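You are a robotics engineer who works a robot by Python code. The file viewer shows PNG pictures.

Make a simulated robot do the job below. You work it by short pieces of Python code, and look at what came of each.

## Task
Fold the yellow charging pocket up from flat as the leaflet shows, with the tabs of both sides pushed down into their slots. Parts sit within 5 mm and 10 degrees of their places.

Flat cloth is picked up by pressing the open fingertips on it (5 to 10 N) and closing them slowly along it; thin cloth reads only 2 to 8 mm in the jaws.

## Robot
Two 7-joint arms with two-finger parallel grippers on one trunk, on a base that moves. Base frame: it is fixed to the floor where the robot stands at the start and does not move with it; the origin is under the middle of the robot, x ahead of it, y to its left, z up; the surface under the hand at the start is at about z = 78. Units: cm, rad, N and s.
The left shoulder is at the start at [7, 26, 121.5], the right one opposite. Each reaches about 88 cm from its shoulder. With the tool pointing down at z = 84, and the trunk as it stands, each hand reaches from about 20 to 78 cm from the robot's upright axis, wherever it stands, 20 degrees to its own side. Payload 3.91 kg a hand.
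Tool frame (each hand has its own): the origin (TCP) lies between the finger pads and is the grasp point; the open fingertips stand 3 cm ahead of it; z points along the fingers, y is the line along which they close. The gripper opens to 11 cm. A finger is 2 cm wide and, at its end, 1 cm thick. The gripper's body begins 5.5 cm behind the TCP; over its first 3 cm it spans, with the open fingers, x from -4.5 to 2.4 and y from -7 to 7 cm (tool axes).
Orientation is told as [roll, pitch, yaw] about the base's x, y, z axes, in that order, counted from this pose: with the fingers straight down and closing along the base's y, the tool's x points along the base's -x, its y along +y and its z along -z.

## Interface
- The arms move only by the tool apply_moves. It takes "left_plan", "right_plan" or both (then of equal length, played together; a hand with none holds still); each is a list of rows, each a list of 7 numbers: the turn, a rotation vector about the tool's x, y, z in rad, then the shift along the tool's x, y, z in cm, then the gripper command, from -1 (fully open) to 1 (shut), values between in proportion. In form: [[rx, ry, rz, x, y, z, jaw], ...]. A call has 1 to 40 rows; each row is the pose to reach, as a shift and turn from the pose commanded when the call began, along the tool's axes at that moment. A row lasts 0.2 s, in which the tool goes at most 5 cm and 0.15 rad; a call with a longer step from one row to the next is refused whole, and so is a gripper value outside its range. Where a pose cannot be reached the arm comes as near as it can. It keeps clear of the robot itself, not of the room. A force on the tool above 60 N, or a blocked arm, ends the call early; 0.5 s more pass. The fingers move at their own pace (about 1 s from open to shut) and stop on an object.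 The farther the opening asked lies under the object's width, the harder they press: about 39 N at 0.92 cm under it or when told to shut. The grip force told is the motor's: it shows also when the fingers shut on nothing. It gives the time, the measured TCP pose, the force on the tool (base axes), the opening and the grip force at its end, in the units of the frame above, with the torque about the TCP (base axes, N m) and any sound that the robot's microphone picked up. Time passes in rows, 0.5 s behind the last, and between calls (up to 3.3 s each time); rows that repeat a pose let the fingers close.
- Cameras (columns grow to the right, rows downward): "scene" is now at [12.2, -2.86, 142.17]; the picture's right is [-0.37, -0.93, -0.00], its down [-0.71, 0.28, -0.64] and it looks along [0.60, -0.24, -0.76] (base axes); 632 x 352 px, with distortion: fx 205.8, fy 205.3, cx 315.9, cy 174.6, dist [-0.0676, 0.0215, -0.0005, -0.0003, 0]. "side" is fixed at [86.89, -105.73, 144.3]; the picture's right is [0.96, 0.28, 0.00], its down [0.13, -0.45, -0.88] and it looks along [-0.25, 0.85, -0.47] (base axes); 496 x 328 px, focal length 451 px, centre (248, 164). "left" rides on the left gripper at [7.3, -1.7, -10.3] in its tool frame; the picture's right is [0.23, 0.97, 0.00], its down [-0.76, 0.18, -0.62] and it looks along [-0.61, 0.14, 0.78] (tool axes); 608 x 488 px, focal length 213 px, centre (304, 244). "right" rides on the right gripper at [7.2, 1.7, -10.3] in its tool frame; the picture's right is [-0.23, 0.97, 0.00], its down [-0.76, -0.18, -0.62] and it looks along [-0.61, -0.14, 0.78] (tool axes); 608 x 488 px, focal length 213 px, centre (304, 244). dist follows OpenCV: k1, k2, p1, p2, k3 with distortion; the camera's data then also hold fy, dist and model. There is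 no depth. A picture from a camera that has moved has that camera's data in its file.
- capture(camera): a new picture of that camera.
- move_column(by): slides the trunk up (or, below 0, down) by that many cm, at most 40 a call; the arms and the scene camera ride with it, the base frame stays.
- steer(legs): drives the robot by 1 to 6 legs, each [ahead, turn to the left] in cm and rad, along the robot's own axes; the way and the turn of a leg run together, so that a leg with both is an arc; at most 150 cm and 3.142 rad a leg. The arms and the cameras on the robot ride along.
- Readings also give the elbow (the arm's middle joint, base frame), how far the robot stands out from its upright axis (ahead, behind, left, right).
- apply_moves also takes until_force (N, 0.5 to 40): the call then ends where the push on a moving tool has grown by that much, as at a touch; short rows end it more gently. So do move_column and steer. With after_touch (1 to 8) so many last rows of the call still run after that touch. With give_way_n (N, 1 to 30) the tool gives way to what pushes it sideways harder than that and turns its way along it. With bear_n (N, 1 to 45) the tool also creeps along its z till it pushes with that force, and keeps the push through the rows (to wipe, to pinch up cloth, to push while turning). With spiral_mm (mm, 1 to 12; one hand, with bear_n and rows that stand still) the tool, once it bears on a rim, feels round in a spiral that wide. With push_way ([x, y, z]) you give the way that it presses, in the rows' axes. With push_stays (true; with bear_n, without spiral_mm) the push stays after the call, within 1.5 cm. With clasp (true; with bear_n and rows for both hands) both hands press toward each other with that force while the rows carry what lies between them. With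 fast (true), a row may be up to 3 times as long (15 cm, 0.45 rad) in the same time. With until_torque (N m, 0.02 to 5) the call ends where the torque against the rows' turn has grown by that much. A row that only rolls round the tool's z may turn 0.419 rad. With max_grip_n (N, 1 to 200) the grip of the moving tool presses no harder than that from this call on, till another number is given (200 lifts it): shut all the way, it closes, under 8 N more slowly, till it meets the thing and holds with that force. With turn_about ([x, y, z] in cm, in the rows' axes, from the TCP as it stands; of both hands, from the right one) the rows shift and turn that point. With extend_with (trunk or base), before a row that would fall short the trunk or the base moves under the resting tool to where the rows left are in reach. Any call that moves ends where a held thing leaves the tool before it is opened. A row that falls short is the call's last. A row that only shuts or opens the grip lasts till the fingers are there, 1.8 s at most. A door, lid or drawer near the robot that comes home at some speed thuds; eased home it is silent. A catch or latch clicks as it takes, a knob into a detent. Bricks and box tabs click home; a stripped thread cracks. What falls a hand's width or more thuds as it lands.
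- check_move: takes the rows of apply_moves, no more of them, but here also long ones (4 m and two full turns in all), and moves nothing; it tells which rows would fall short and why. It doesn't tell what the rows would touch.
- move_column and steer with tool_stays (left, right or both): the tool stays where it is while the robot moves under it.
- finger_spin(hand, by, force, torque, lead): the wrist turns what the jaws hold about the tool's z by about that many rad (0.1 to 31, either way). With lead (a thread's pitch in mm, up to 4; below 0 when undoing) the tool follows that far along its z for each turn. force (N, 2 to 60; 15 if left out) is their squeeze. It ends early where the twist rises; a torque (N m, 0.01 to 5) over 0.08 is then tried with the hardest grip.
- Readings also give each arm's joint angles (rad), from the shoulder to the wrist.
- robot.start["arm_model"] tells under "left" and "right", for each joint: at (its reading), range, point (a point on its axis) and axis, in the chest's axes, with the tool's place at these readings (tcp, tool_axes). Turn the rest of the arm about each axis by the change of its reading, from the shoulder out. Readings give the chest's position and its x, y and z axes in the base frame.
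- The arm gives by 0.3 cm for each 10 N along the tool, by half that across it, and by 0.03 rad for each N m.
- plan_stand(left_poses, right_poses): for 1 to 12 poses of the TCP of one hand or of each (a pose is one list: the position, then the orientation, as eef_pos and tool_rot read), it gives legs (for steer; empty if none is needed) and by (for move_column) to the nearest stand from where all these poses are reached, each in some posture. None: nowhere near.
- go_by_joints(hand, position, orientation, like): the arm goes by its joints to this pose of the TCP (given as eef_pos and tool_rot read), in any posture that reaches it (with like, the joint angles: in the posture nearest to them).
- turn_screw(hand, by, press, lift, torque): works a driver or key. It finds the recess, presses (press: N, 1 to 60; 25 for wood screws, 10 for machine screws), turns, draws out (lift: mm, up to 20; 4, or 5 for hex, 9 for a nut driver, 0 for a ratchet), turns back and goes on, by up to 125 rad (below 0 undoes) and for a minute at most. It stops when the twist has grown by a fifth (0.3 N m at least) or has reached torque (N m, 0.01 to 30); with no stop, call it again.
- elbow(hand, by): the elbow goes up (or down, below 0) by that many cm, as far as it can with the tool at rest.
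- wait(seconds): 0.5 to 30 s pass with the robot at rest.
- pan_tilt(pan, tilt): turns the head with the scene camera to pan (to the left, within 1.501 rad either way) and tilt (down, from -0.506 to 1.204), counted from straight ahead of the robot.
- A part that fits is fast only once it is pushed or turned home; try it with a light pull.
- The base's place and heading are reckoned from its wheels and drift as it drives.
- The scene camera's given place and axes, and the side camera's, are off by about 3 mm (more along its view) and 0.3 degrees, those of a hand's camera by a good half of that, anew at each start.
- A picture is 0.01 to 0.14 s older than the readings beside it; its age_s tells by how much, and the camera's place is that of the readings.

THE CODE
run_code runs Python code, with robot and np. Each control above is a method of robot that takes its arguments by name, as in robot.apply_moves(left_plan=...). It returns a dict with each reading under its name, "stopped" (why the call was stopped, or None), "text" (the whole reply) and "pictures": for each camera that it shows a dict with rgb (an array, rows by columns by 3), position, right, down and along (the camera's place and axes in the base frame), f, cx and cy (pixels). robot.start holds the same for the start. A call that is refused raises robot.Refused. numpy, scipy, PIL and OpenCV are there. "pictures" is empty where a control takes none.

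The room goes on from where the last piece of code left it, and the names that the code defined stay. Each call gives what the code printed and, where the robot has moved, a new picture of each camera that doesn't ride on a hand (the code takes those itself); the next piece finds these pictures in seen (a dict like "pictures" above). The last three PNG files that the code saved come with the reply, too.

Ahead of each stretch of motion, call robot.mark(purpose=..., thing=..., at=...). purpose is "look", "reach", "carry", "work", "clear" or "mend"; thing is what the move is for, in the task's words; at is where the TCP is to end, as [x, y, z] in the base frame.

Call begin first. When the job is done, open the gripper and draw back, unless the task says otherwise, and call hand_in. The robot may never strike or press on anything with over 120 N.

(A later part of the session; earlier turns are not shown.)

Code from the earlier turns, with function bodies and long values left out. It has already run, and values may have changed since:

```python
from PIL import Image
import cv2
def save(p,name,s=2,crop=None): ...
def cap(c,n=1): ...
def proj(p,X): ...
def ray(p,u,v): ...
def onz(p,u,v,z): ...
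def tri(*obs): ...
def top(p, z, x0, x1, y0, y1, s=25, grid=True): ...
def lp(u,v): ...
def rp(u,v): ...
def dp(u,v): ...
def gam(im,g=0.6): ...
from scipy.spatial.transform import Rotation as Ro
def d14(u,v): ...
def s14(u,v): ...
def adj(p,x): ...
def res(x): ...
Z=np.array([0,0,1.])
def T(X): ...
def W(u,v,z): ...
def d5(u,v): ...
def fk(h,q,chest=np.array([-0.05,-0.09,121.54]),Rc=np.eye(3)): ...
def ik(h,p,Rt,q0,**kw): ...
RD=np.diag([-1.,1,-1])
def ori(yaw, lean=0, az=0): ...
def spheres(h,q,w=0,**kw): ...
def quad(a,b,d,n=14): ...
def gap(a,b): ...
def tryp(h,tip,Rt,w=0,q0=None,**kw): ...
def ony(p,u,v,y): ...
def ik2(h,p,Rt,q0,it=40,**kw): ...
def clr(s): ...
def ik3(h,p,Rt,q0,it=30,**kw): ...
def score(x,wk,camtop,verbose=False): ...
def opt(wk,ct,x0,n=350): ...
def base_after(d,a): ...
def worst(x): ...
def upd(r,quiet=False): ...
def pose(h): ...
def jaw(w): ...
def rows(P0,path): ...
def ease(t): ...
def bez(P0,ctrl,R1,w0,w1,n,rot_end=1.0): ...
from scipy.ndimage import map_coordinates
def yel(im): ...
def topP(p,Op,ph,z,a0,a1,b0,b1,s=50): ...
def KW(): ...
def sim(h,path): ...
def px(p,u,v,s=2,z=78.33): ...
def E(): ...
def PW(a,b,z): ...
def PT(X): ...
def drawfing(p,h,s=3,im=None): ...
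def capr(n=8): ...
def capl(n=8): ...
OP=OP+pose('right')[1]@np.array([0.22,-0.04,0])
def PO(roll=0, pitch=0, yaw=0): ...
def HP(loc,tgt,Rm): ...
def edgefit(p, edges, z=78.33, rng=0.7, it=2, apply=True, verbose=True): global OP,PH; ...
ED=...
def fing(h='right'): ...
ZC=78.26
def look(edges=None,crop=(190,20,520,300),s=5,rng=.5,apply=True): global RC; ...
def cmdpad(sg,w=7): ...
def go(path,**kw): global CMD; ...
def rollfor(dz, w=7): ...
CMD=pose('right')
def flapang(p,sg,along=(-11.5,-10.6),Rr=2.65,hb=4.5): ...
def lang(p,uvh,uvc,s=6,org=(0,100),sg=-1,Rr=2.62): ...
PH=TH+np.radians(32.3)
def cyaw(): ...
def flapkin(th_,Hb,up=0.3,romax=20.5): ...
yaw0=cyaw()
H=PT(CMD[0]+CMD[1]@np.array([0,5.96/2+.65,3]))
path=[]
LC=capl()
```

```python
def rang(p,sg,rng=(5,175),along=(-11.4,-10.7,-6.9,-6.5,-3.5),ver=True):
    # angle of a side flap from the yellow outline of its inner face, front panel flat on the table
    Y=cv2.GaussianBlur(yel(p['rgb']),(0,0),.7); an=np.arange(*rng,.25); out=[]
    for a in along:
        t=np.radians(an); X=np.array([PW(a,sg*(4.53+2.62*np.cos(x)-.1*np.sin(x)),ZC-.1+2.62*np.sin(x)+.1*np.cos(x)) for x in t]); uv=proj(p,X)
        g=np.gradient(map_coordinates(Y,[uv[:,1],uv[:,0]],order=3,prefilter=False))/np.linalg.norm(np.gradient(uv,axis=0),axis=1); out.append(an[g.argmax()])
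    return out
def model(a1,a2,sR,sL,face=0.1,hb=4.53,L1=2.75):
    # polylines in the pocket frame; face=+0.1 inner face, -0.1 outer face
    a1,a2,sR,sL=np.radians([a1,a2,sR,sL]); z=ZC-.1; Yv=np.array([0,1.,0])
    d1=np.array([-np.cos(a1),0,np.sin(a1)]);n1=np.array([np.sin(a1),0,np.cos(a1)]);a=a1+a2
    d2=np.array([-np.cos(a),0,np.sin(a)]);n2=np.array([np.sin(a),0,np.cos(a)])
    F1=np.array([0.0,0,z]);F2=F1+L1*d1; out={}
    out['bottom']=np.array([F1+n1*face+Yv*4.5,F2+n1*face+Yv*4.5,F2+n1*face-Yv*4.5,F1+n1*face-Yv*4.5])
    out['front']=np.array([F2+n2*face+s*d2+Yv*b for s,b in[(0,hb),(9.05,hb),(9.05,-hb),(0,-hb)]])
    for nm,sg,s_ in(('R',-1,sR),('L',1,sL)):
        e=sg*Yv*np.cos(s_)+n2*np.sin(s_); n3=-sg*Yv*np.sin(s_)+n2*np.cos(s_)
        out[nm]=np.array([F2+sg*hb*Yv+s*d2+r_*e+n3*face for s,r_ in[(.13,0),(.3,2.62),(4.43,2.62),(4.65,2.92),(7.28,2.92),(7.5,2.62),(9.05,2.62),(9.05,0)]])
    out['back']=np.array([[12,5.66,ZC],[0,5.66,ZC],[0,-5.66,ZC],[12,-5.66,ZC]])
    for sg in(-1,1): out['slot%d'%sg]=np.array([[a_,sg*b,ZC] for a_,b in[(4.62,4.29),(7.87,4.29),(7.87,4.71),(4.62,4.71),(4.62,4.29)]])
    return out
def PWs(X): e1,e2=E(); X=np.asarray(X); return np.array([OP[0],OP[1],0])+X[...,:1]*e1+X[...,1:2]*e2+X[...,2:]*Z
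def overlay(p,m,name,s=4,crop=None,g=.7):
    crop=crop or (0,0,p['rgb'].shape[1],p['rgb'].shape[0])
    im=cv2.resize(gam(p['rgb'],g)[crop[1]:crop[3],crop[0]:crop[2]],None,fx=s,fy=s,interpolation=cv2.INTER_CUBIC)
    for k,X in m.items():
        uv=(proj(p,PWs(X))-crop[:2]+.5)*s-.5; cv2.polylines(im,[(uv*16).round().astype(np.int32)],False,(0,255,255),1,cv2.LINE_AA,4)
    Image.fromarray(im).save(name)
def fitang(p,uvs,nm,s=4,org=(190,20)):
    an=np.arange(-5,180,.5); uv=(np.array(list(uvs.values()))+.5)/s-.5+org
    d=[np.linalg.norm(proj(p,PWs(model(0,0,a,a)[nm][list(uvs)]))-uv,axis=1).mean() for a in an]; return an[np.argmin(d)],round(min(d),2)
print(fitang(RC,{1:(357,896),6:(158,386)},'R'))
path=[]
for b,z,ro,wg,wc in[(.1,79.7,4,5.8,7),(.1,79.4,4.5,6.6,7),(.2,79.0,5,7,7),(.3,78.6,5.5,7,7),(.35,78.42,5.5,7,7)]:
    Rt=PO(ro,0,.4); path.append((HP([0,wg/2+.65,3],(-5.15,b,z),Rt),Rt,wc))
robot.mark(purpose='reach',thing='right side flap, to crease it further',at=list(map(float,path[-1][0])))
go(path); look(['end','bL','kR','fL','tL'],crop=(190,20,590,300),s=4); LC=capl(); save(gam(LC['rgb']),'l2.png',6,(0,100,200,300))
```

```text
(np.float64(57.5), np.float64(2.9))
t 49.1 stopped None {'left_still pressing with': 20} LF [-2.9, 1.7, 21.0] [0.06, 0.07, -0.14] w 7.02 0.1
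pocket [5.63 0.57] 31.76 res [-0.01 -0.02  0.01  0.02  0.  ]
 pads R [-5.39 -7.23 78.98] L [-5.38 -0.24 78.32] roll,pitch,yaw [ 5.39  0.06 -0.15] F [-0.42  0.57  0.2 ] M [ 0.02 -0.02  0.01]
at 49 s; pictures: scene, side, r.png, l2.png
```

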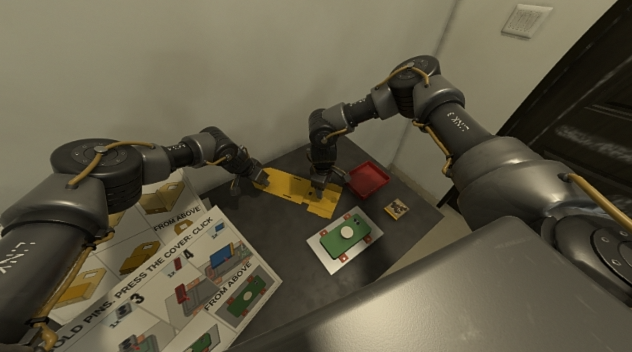

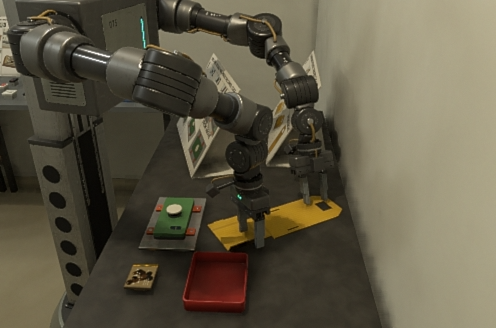

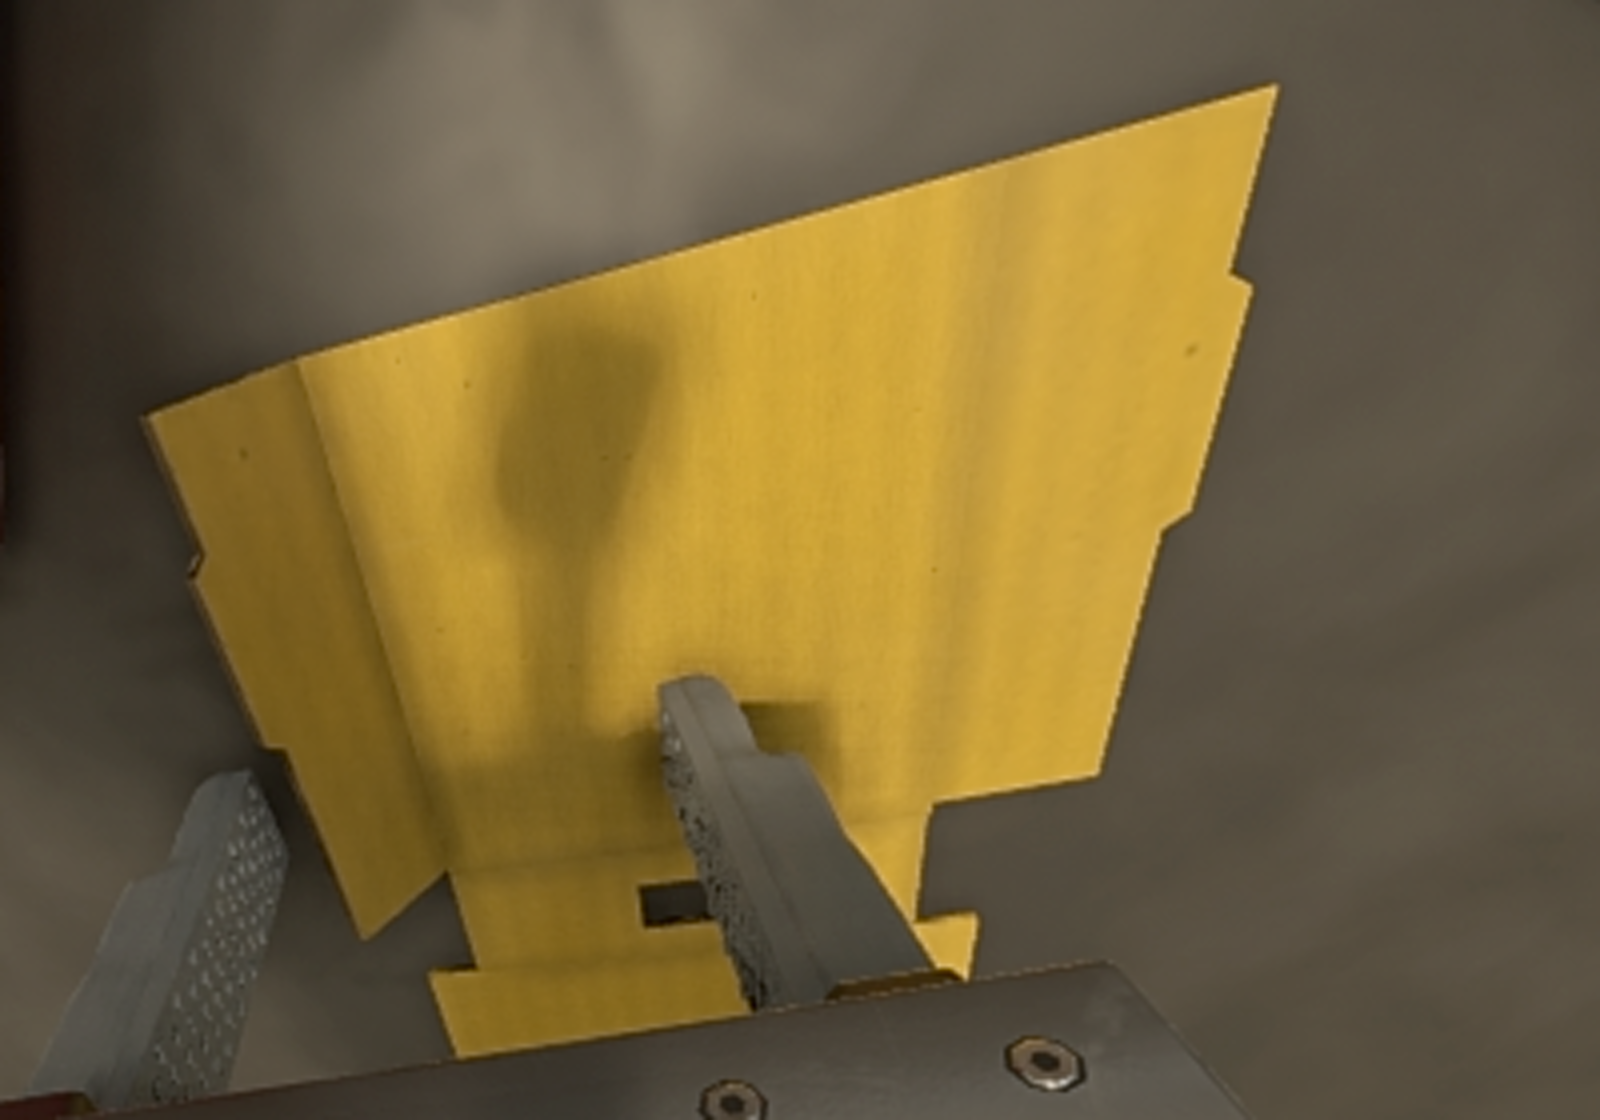

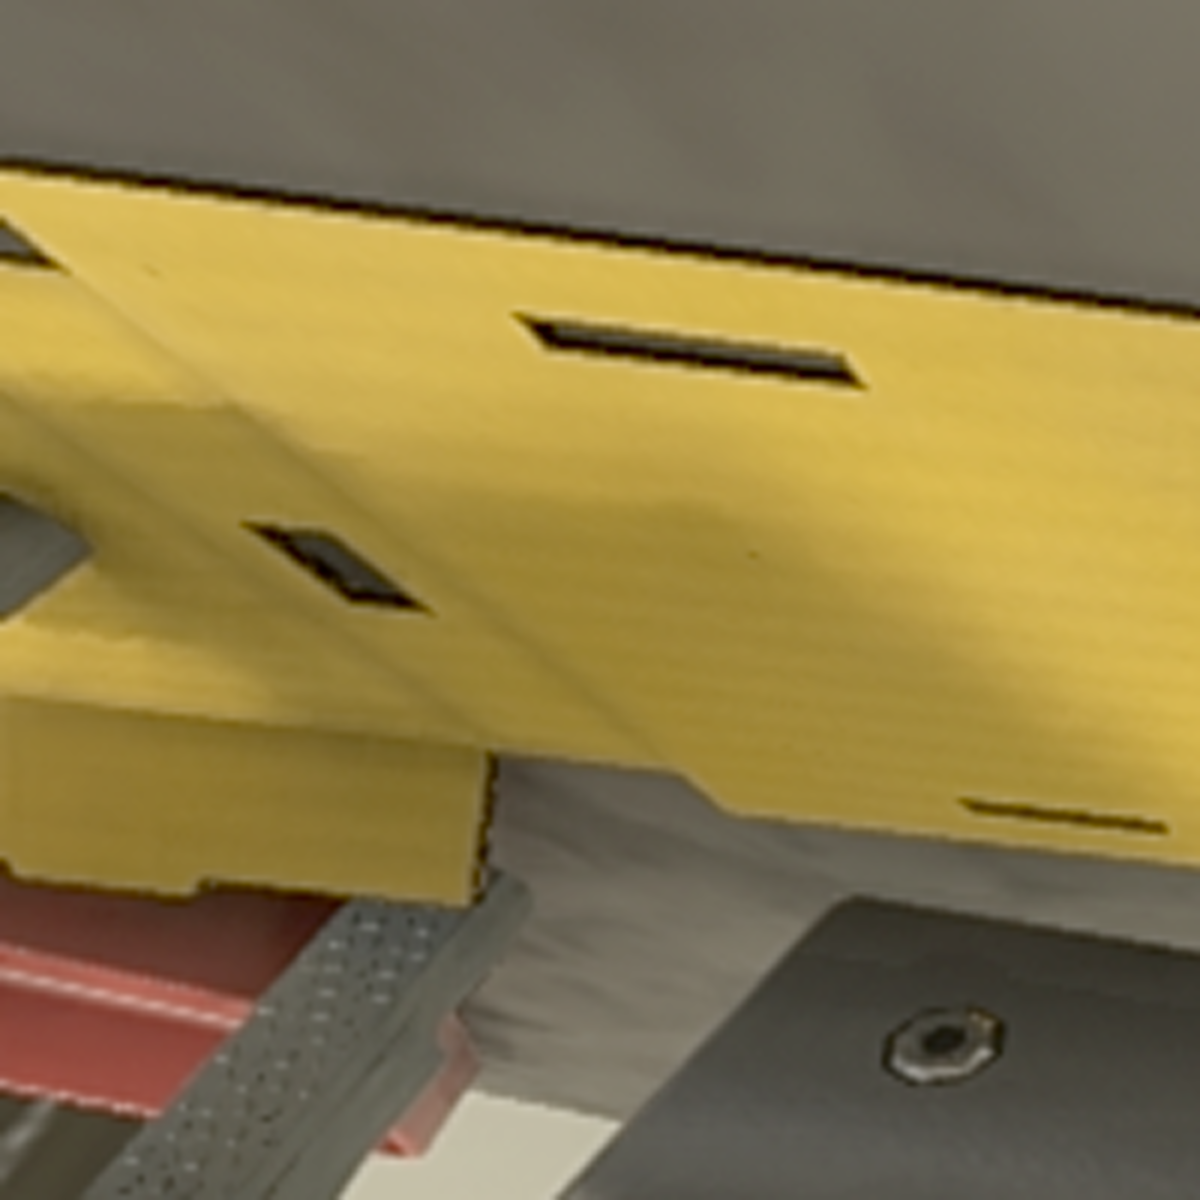

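```python
print(fitang(RC,{1:(364,941),6:(149,417)},'R'), cmdpad(-1))
path=[]
for b,z,ro in[(-6.9,79.05,5.3),(-6.3,79.15,5),(-5.7,79.45,4.6),(-5.1,79.65,4.2),(-4.4,79.75,3.7),(-3.7,79.8,3.2),(-3.2,79.8,3),(-3.0,79.8,3)]:
    Rt=PO(ro); path.append((HP([0,-3.5,3],(-5.2,b,z+.08),Rt),Rt,7))
robot.mark(purpose='work',thing='crease the right side flap',at=list(map(float,path[-1][0])))
go(path); look(['end','bL','kR','fL','tL'],crop=(150,20,550,300),s=4); LC=capl(); save(gam(LC['rgb']),'l2.png',6,(0,100,200,300))
```

```text
(np.float64(59.5), np.float64(1.01)) [-5.34 -7.14 79.15]
t 51.2 stopped None {'left_still pressing with': 20} LF [-2.2, 0.0, 18.6] [0.06, 0.0, -0.26] w 7.02 1.3
pocket [5.49 0.39] 29.58 res [0.   0.01  nan  nan  nan]
 pads R [-4.95 -3.28 79.87] L [-5.18  3.72 79.44] roll,pitch,yaw [3.44 0.   1.91] F [-1.45 -3.16  0.6 ] M [-0.06  0.03 -0.07]
at 51 s; pictures: scene, side, r.png, l2.png
```

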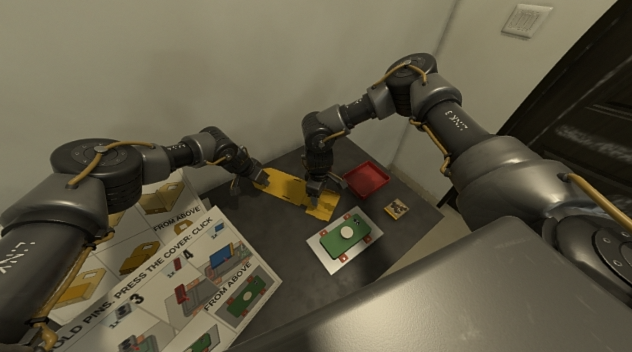

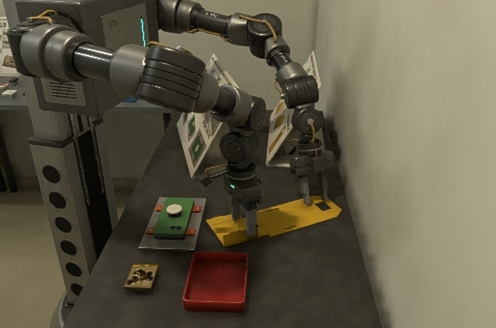

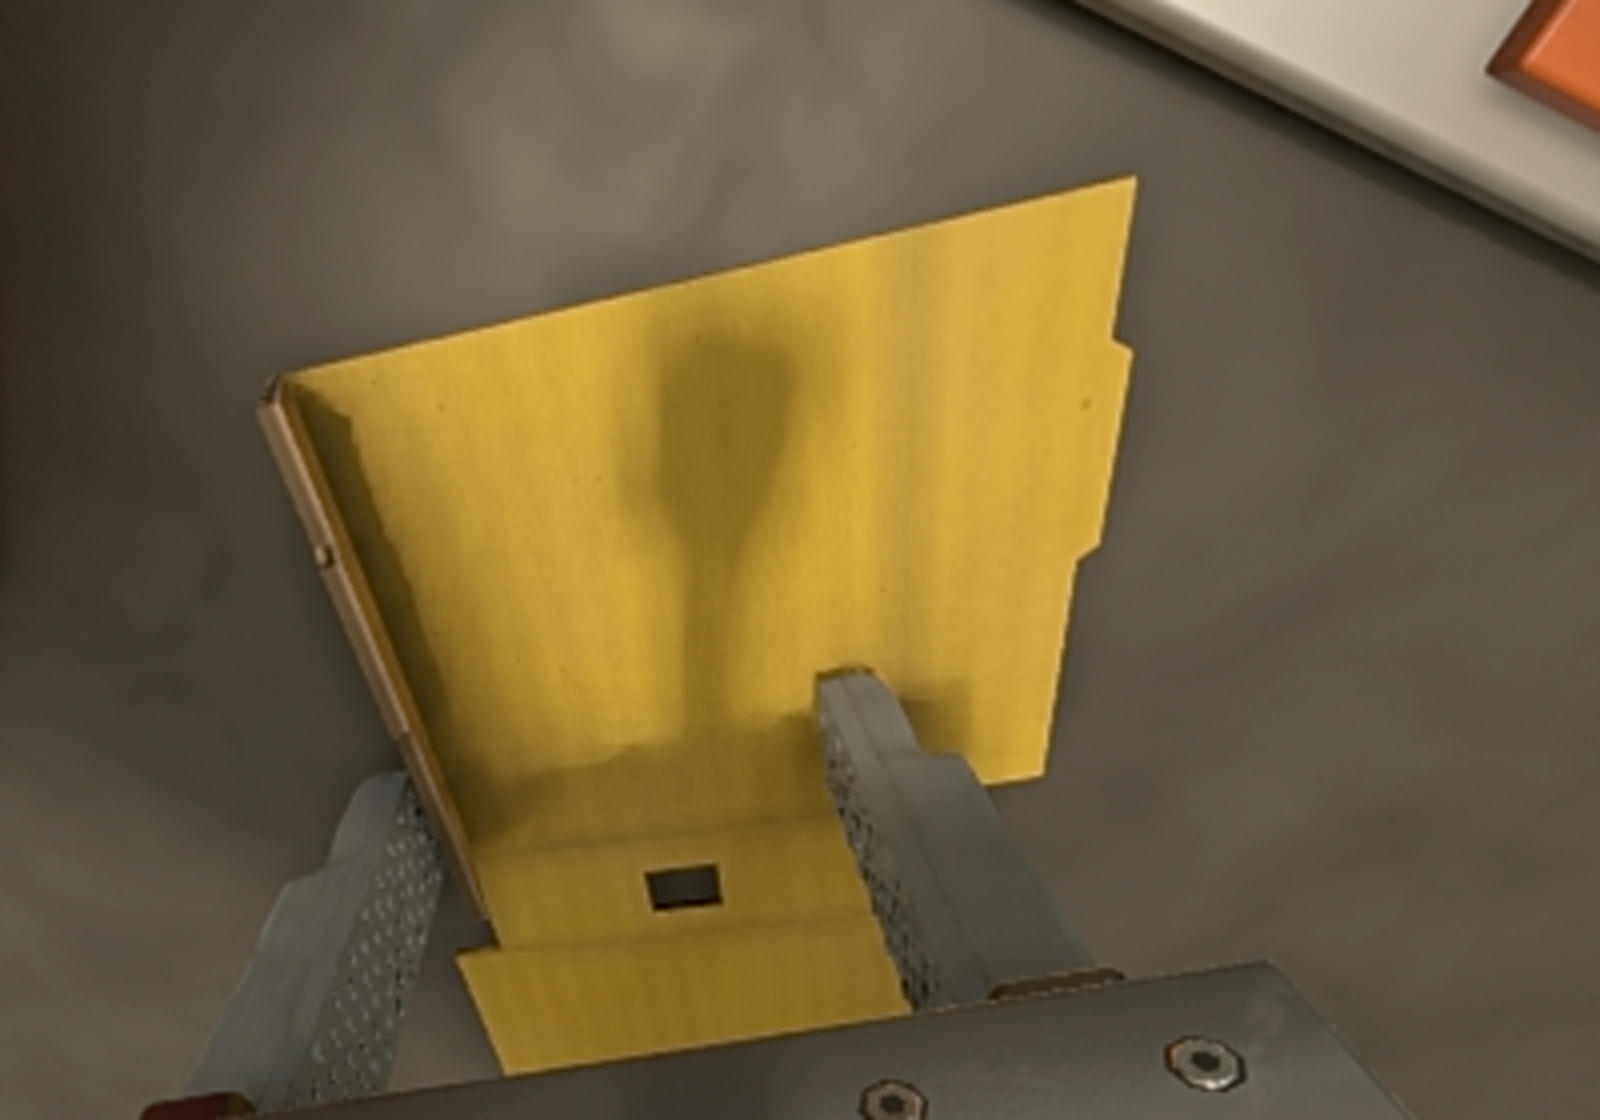

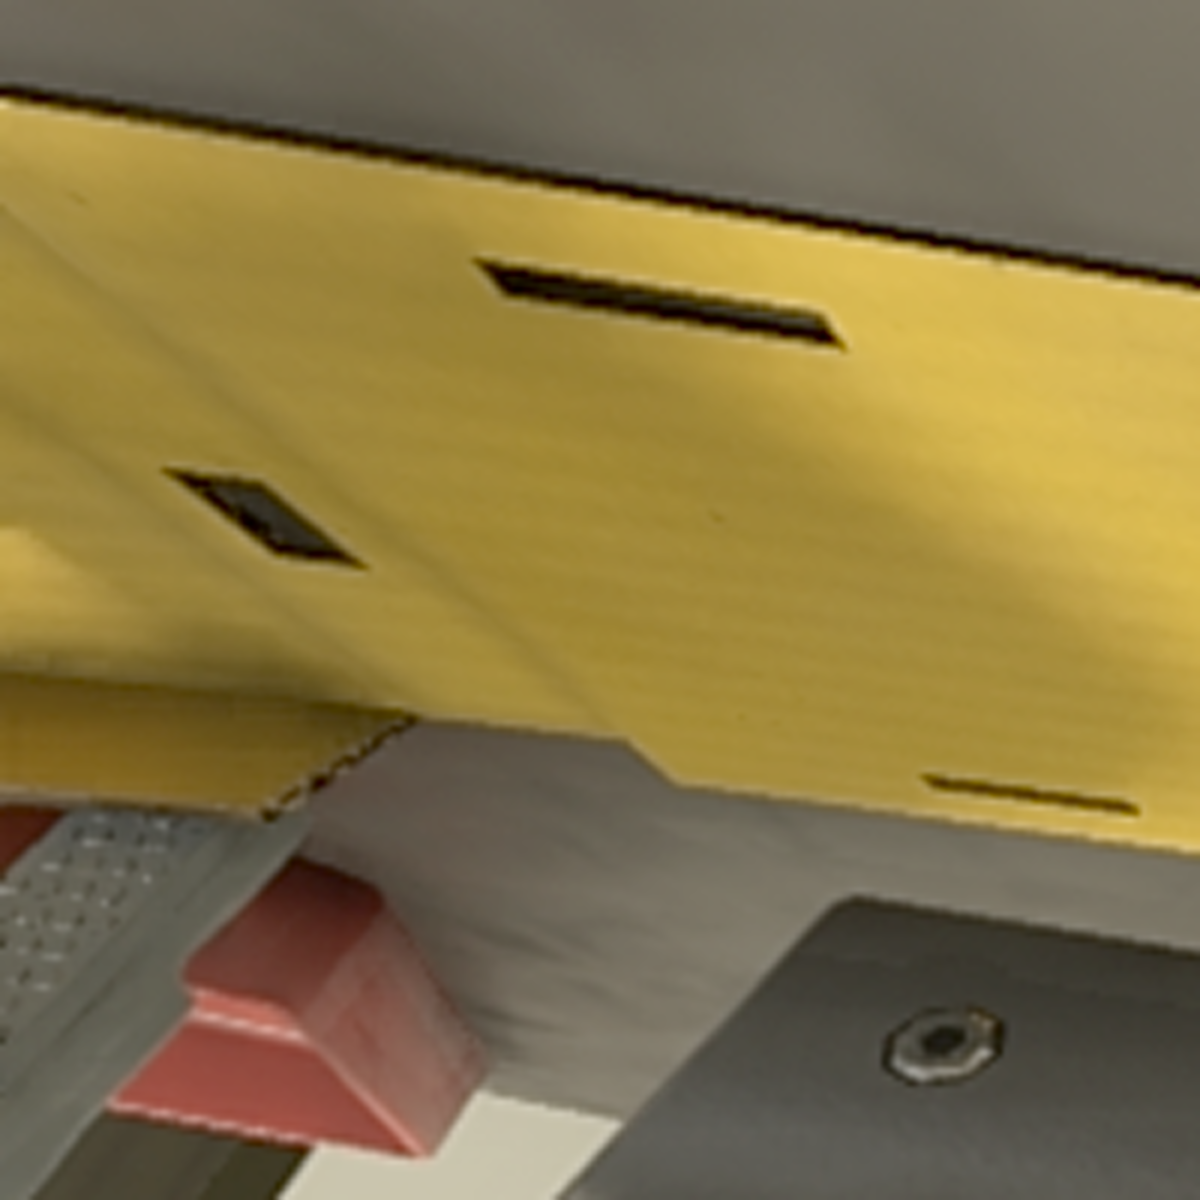

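```python
OP=OP+E()[1]*.8; edgefit(RC,[ED[k] for k in['end','kR','fL','tL']],z=ZC,rng=.6,it=3); fing()
print(fitang(RC,{1:(494,917),6:(277,398)},'R',org=(150,20)))
def pinch(sg,tip,H,a=-5.0,yaw=0):
    # sg: side of the pushing pad; tip=(b,z) its lower edge; H=(b,z) the bearing tip
    d=np.array([abs(H[0]-tip[0]),tip[1]-H[1]]); ro=np.degrees(np.arctan2(d[1],d[0])); w=np.hypot(*d)-.65
    return -sg*ro,w
a0,b0,z0=cmdpad(-1); print(a0,b0,z0); yw=cyaw()
path=[]
for k,(tb,tz,hb_,hz,press,wc) in enumerate([(-4.2,79.95,3.4,79.1,0,7),(-4.2,80.05,3.33,78.65,0,7),(-4.2,80.15,3.22,78.26,0,7),(-4.2,80.2,3.2,78.24,.25,7),(-4.2,80.2,3.2,78.24,.4,6.5),(-3.95,80.15,3.2,78.24,.4,6.1),(-3.6,80.05,3.2,78.24,.4,5.75),(-3.25,79.9,3.2,78.24,.4,5.4),(-2.95,79.75,3.2,78.24,.4,5.4),(-2.72,79.62,3.2,78.24,.4,5.4)]):
    ro,w=pinch(-1,(tb,tz),(hb_,hz)); Rt=PO(ro,0,yw*max(0,1-(k+1)/3)); path.append((HP([0,w/2+.65,3],(-5.1,hb_,hz-press+.08),Rt),Rt,wc)); print(round(ro,1),round(w,2),end='; ')
robot.mark(purpose='work',thing='crease the right side flap',at=list(map(float,path[-1][0])))
go(path); look(['end','kR','fL','tL'],crop=(150,20,550,300),s=4); LC=capl(); save(gam(LC['rgb']),'l2.png',6,(0,100,200,300))
overlay(RC,model(0,0,143,0,face=-.1),'r.png',4,(150,20,550,300))
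```

```text
pocket [5.04 1.16] 28.42 res [ 0.    0.03 -0.    0.03]
 pads R [-4.86 -4.27 79.87] L [-5.24  2.72 79.44] roll,pitch,yaw [3.44 0.   3.08] F [-1.39 -3.19  0.6 ] M [-0.07  0.03 -0.07]
(np.float64(104.5), np.float64(4.53))
-4.778508772396627 -4.093670622144584 79.88
6.4 7.0; 10.5 7.01; 14.3 7.01; 14.8 7.01; 14.8 7.01; 15.0 6.75; 14.9 6.39; 14.4 6.01; 13.8 5.68; 13.1 5.43; t 53.5 stopped None {'left_still pressing with': 20} LF [0.4, -0.6, 19.4] [-0.01, -0.03, -0.21] w 5.37 0.0
pocket [4.96 1.09] 28.75 res [ 0.    0.04  0.01 -0.01]
 pads R [-4.82 -2.5  79.67] L [-4.8   2.73 78.45] roll,pitch,yaw [13.18 -0.23 -0.12] F [ 0.13  0.15 12.2 ] M [0.18 0.   0.05]
at 54 s; pictures: scene, side, l2.png, r.png
```

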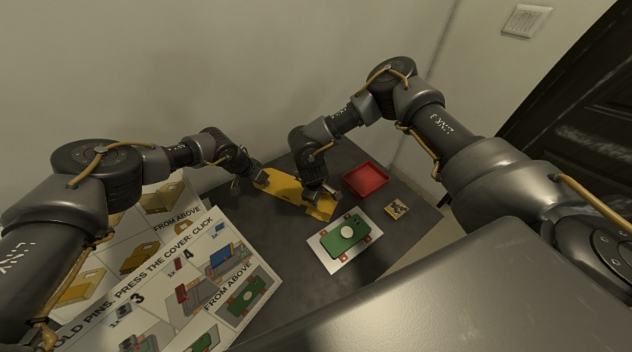

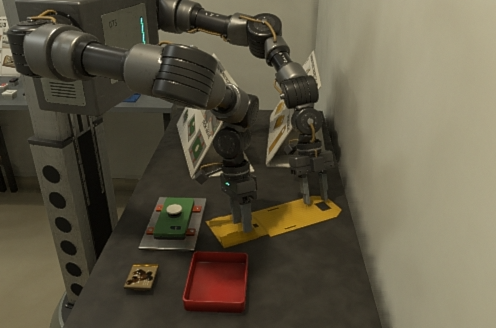

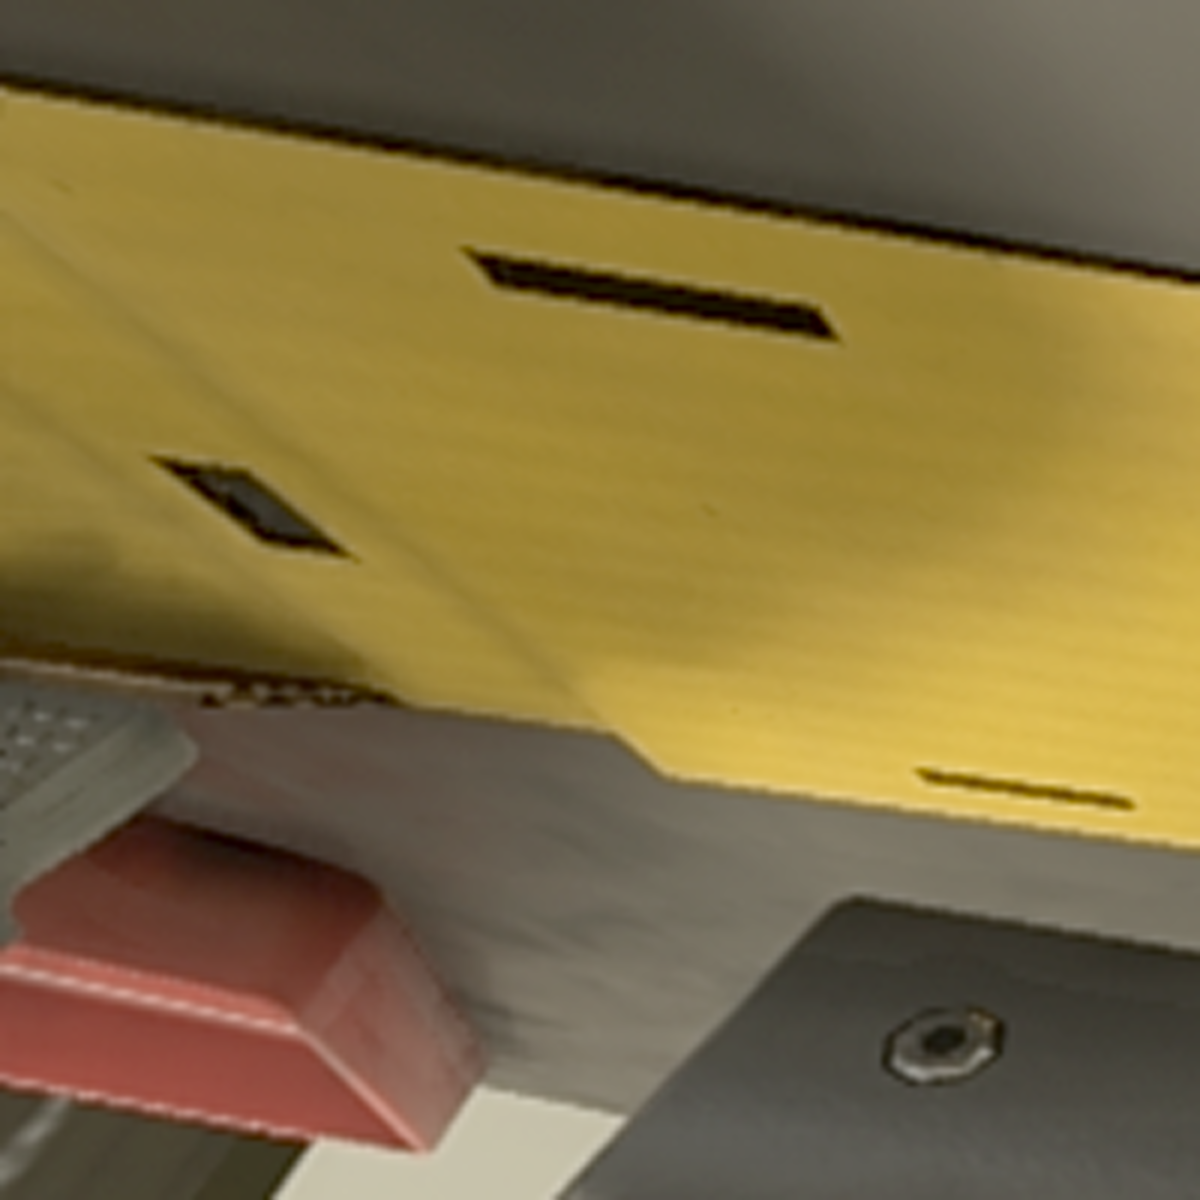

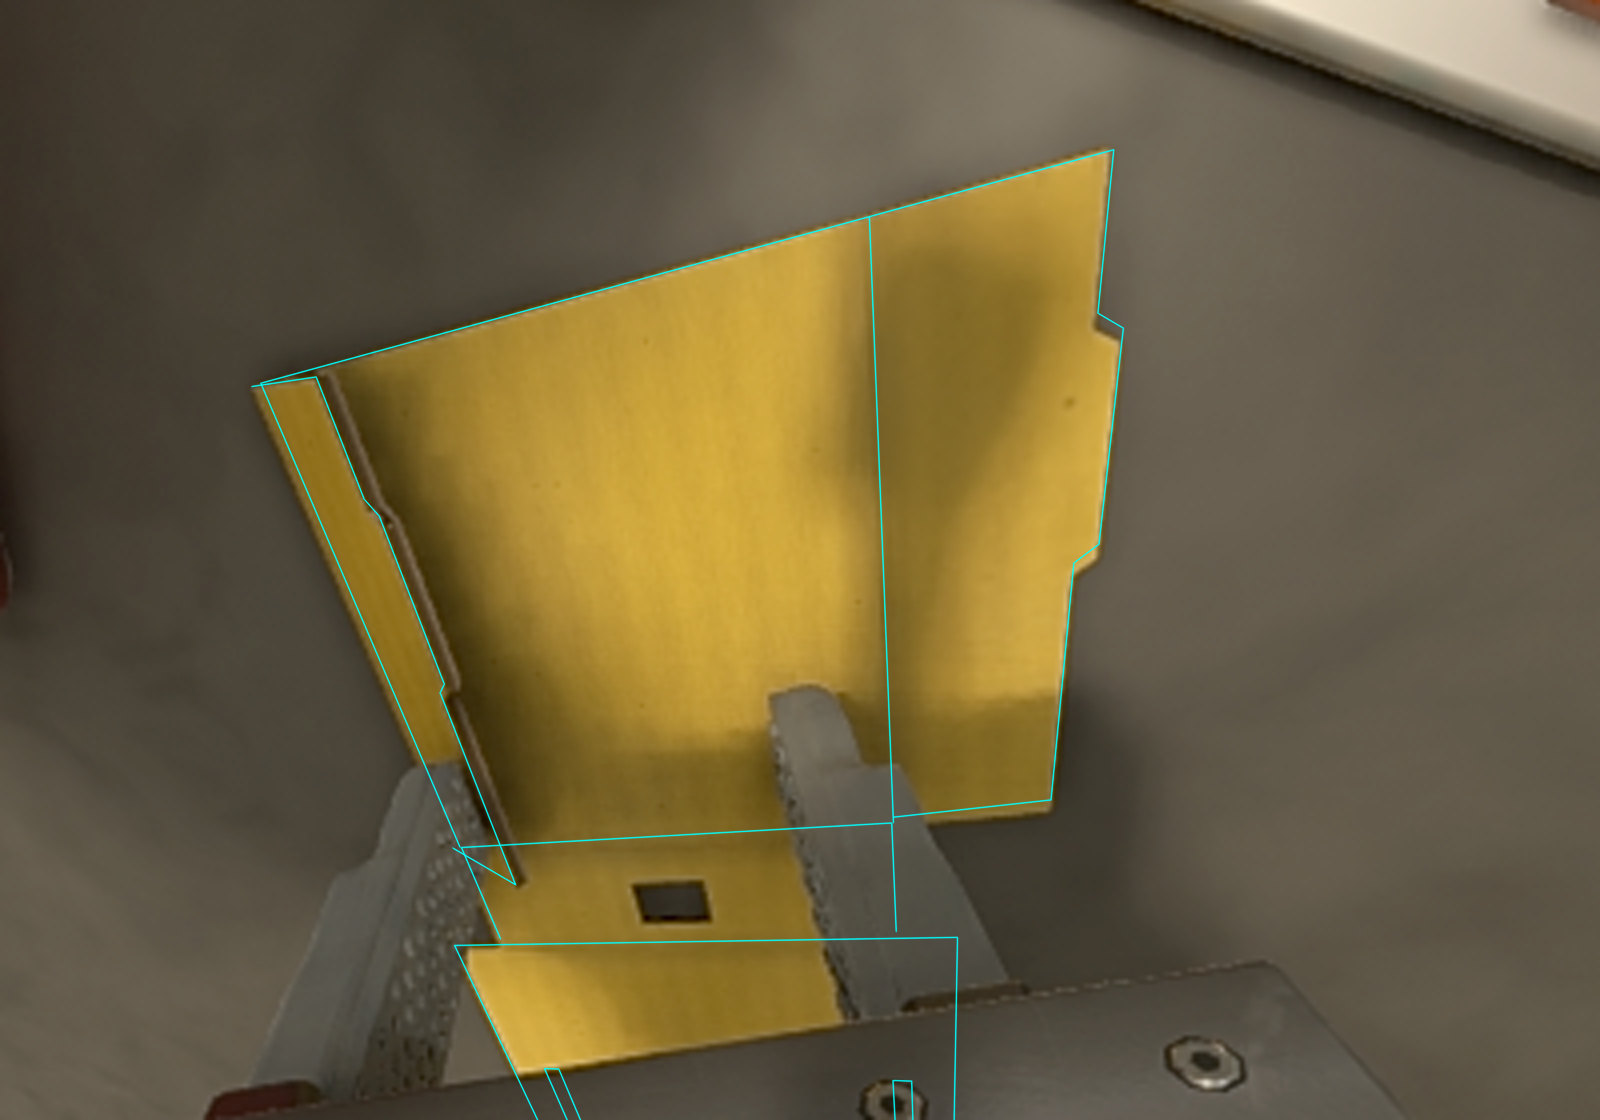

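```python
print(cmdpad(-1,5.4),cyaw())
path=[]
for b,z,ro,wg,wc in[(-2.72,79.6,12.8,5.4,5.4),(-2.8,80.1,12,5.4,5.4),(-2.7,80.7,10.3,5.4,5.4),(-2.1,81,8.2,5.4,5.4),(-1.1,80.8,6,5.7,7),(-.1,80.2,4,6.5,7),(.55,79.5,2.8,7,7),(.7,79.1,2.4,7,7)]:
    Rt=PO(ro); path.append((HP([0,-wg/2,3],(-5.1,b,z),Rt),Rt,wc))
robot.mark(purpose='reach',thing='edge of the left side flap',at=list(map(float,path[-1][0])))
go(path); look(['end','bL','kL','fL','tL'],crop=(90,20,490,300),s=4); LC=capl(); save(gam(LC['rgb']),'l2.png',6,(0,100,200,300))
overlay(RC,model(0,0,82,0),'r2.png',4,(90,20,490,300))
```

```text
[-5.   -2.66 79.3 ] -0.3306465126222134
t 55.7 stopped None {'left_still pressing with': 20} LF [-1.3, -0.2, 21.0] [0.03, -0.03, -0.2] w 6.97 0.0
pocket [4.91 1.24] 29.08 res [ 0.   -0.03  0.01  0.01 -0.  ]
 pads R [-5.13  0.55 79.03] L [-5.1   7.51 78.71] roll,pitch,yaw [ 2.64 -0.06 -0.22] F [-0.79  0.32 -0.4 ] M [ 0.01 -0.04 -0.01]
at 56 s; pictures: scene, side, r.png, l2.png, r2.png
```

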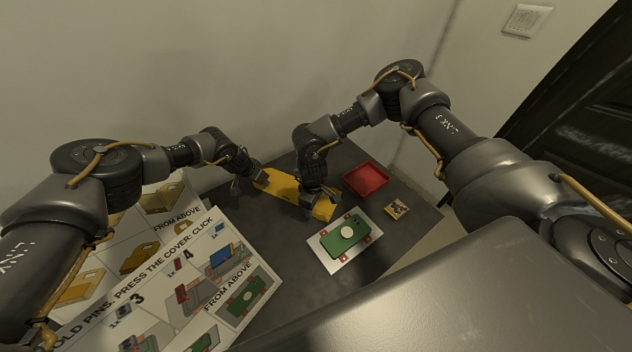

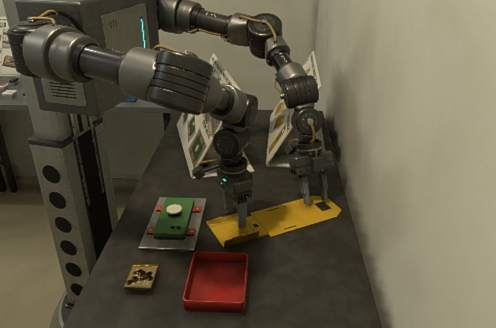

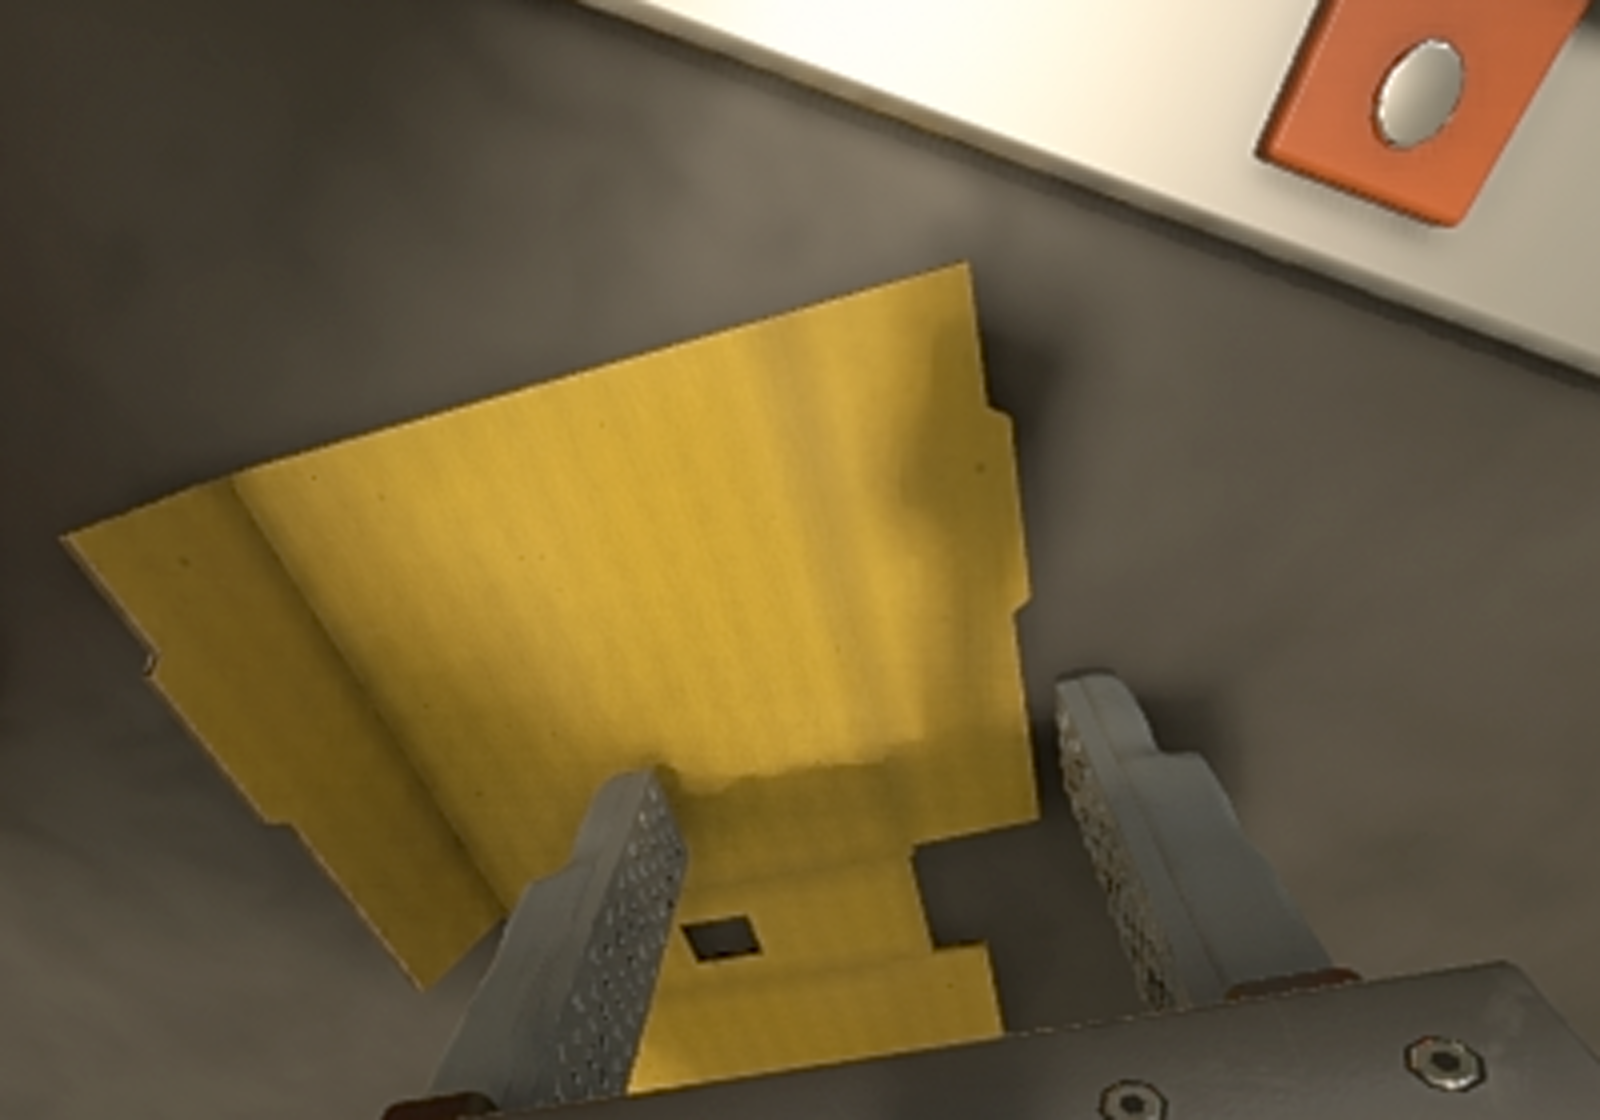

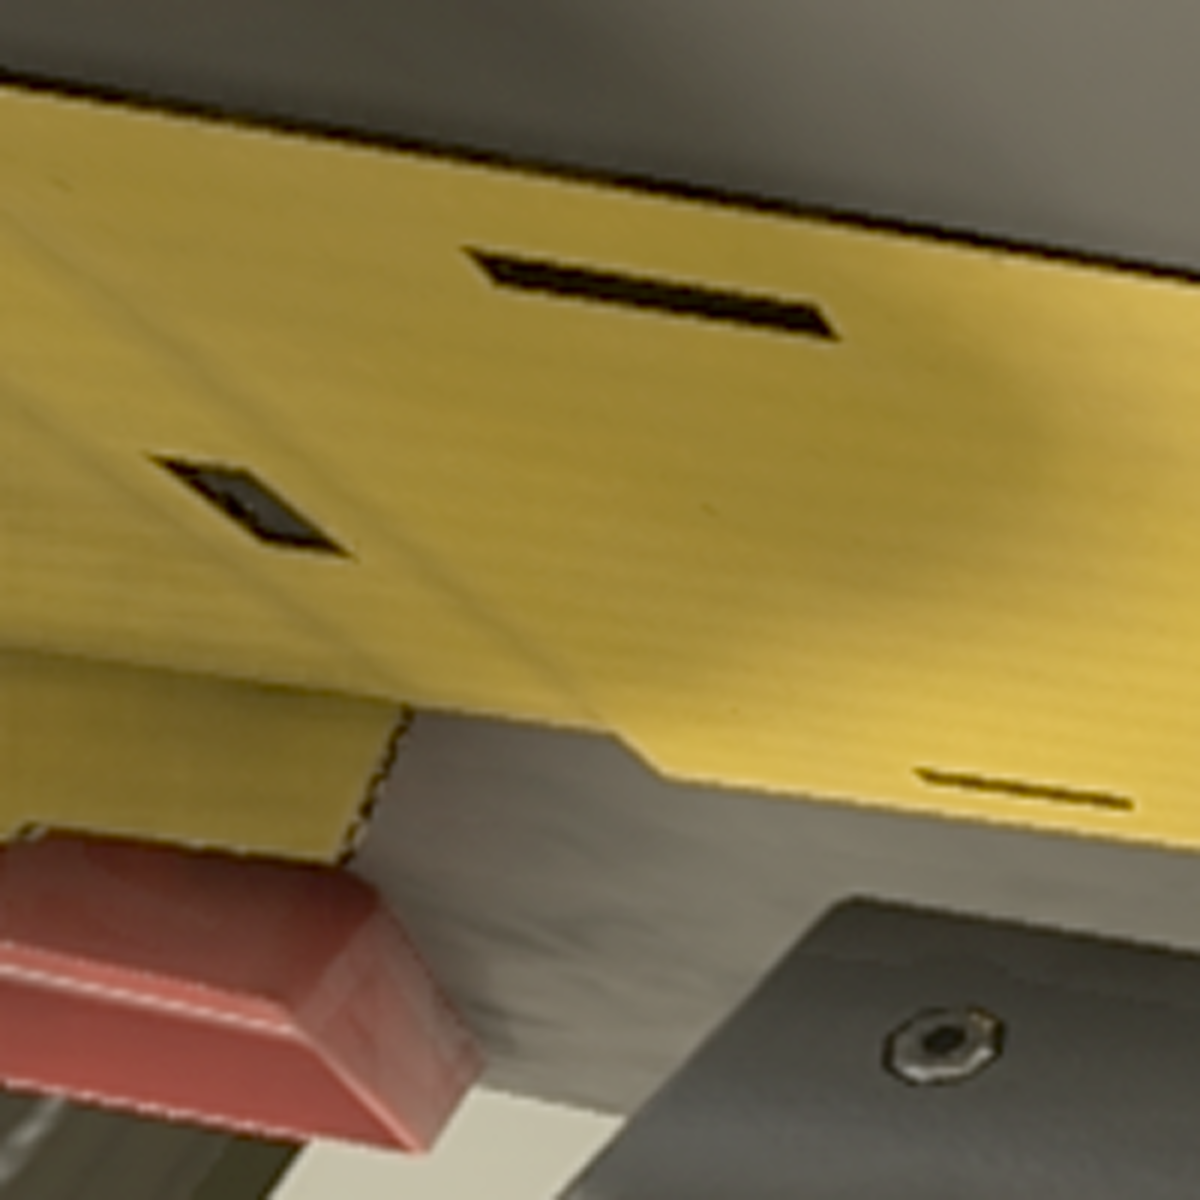

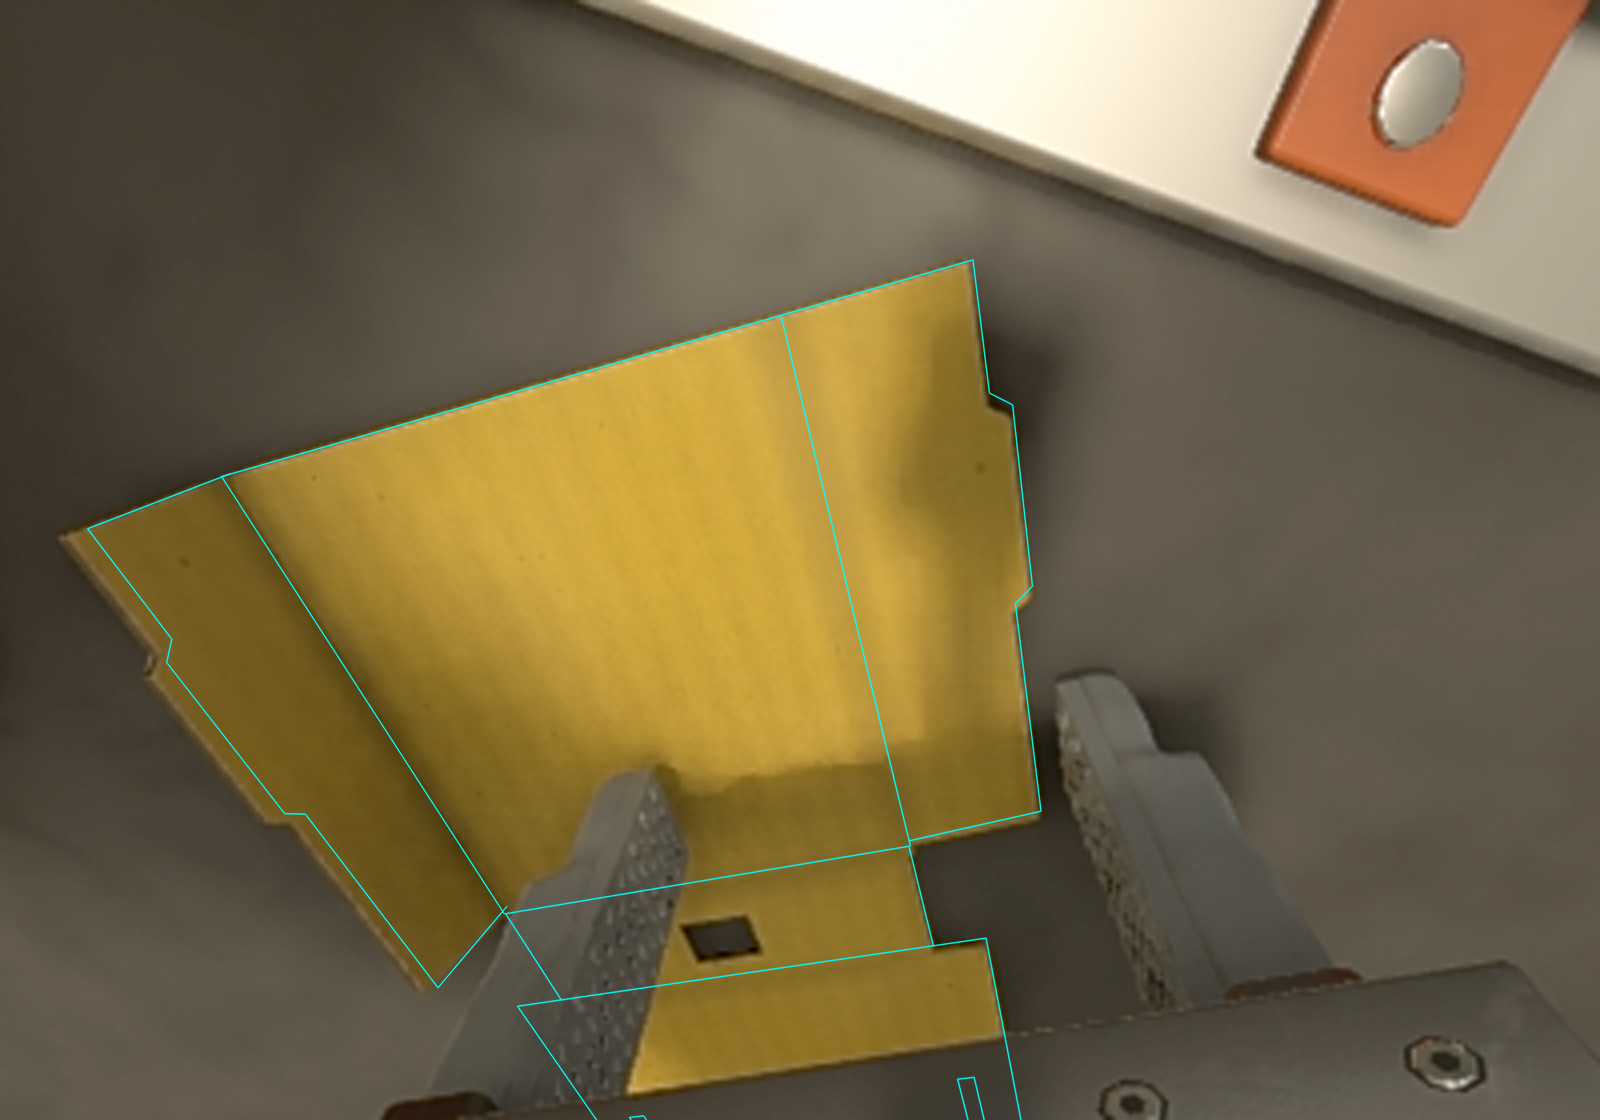

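```python
print(fitang(RC,{1:(421,992),6:(66,536)},'R',org=(90,20)),cmdpad(1),cyaw())
path=[]
for b,z,ro in[(7.55,78.5,2.3),(7.55,78.2,2.3),(7.4,78.08,2.3),(7.2,78.05,2.2),(7.0,78.05,2.1),(6.88,78.03,1.9)]:
    Rt=PO(ro); path.append((HP([0,3.5,3],(-5.1,b,z),Rt),Rt,7))
robot.mark(purpose='reach',thing='edge of the left side flap',at=list(map(float,path[-1][0])))
go(path); look(['end','bL','kL','fL','tL'],crop=(90,20,490,300),s=4)
```

```text
(np.float64(72.5), np.float64(0.88)) [-5.08  7.57 78.81] -0.32955316100248494
t 57.2 stopped None {'left_still pressing with': 20} LF [-0.1, -1.0, 20.3] [-0.02, -0.03, 0.01] w 6.96 0.0
pocket [5.04 1.06] 29.3 res [ 0.   -0.04  0.01  0.01  0.01]
 pads R [-5.04  0.33 78.26] L [-5.04  7.28 78.01] roll,pitch,yaw [ 2.06 -0.11  0.02] F [0.14 3.69 4.2 ] M [ 0.09 -0.02  0.  ]
at 57 s; pictures: scene, side, r.png
```

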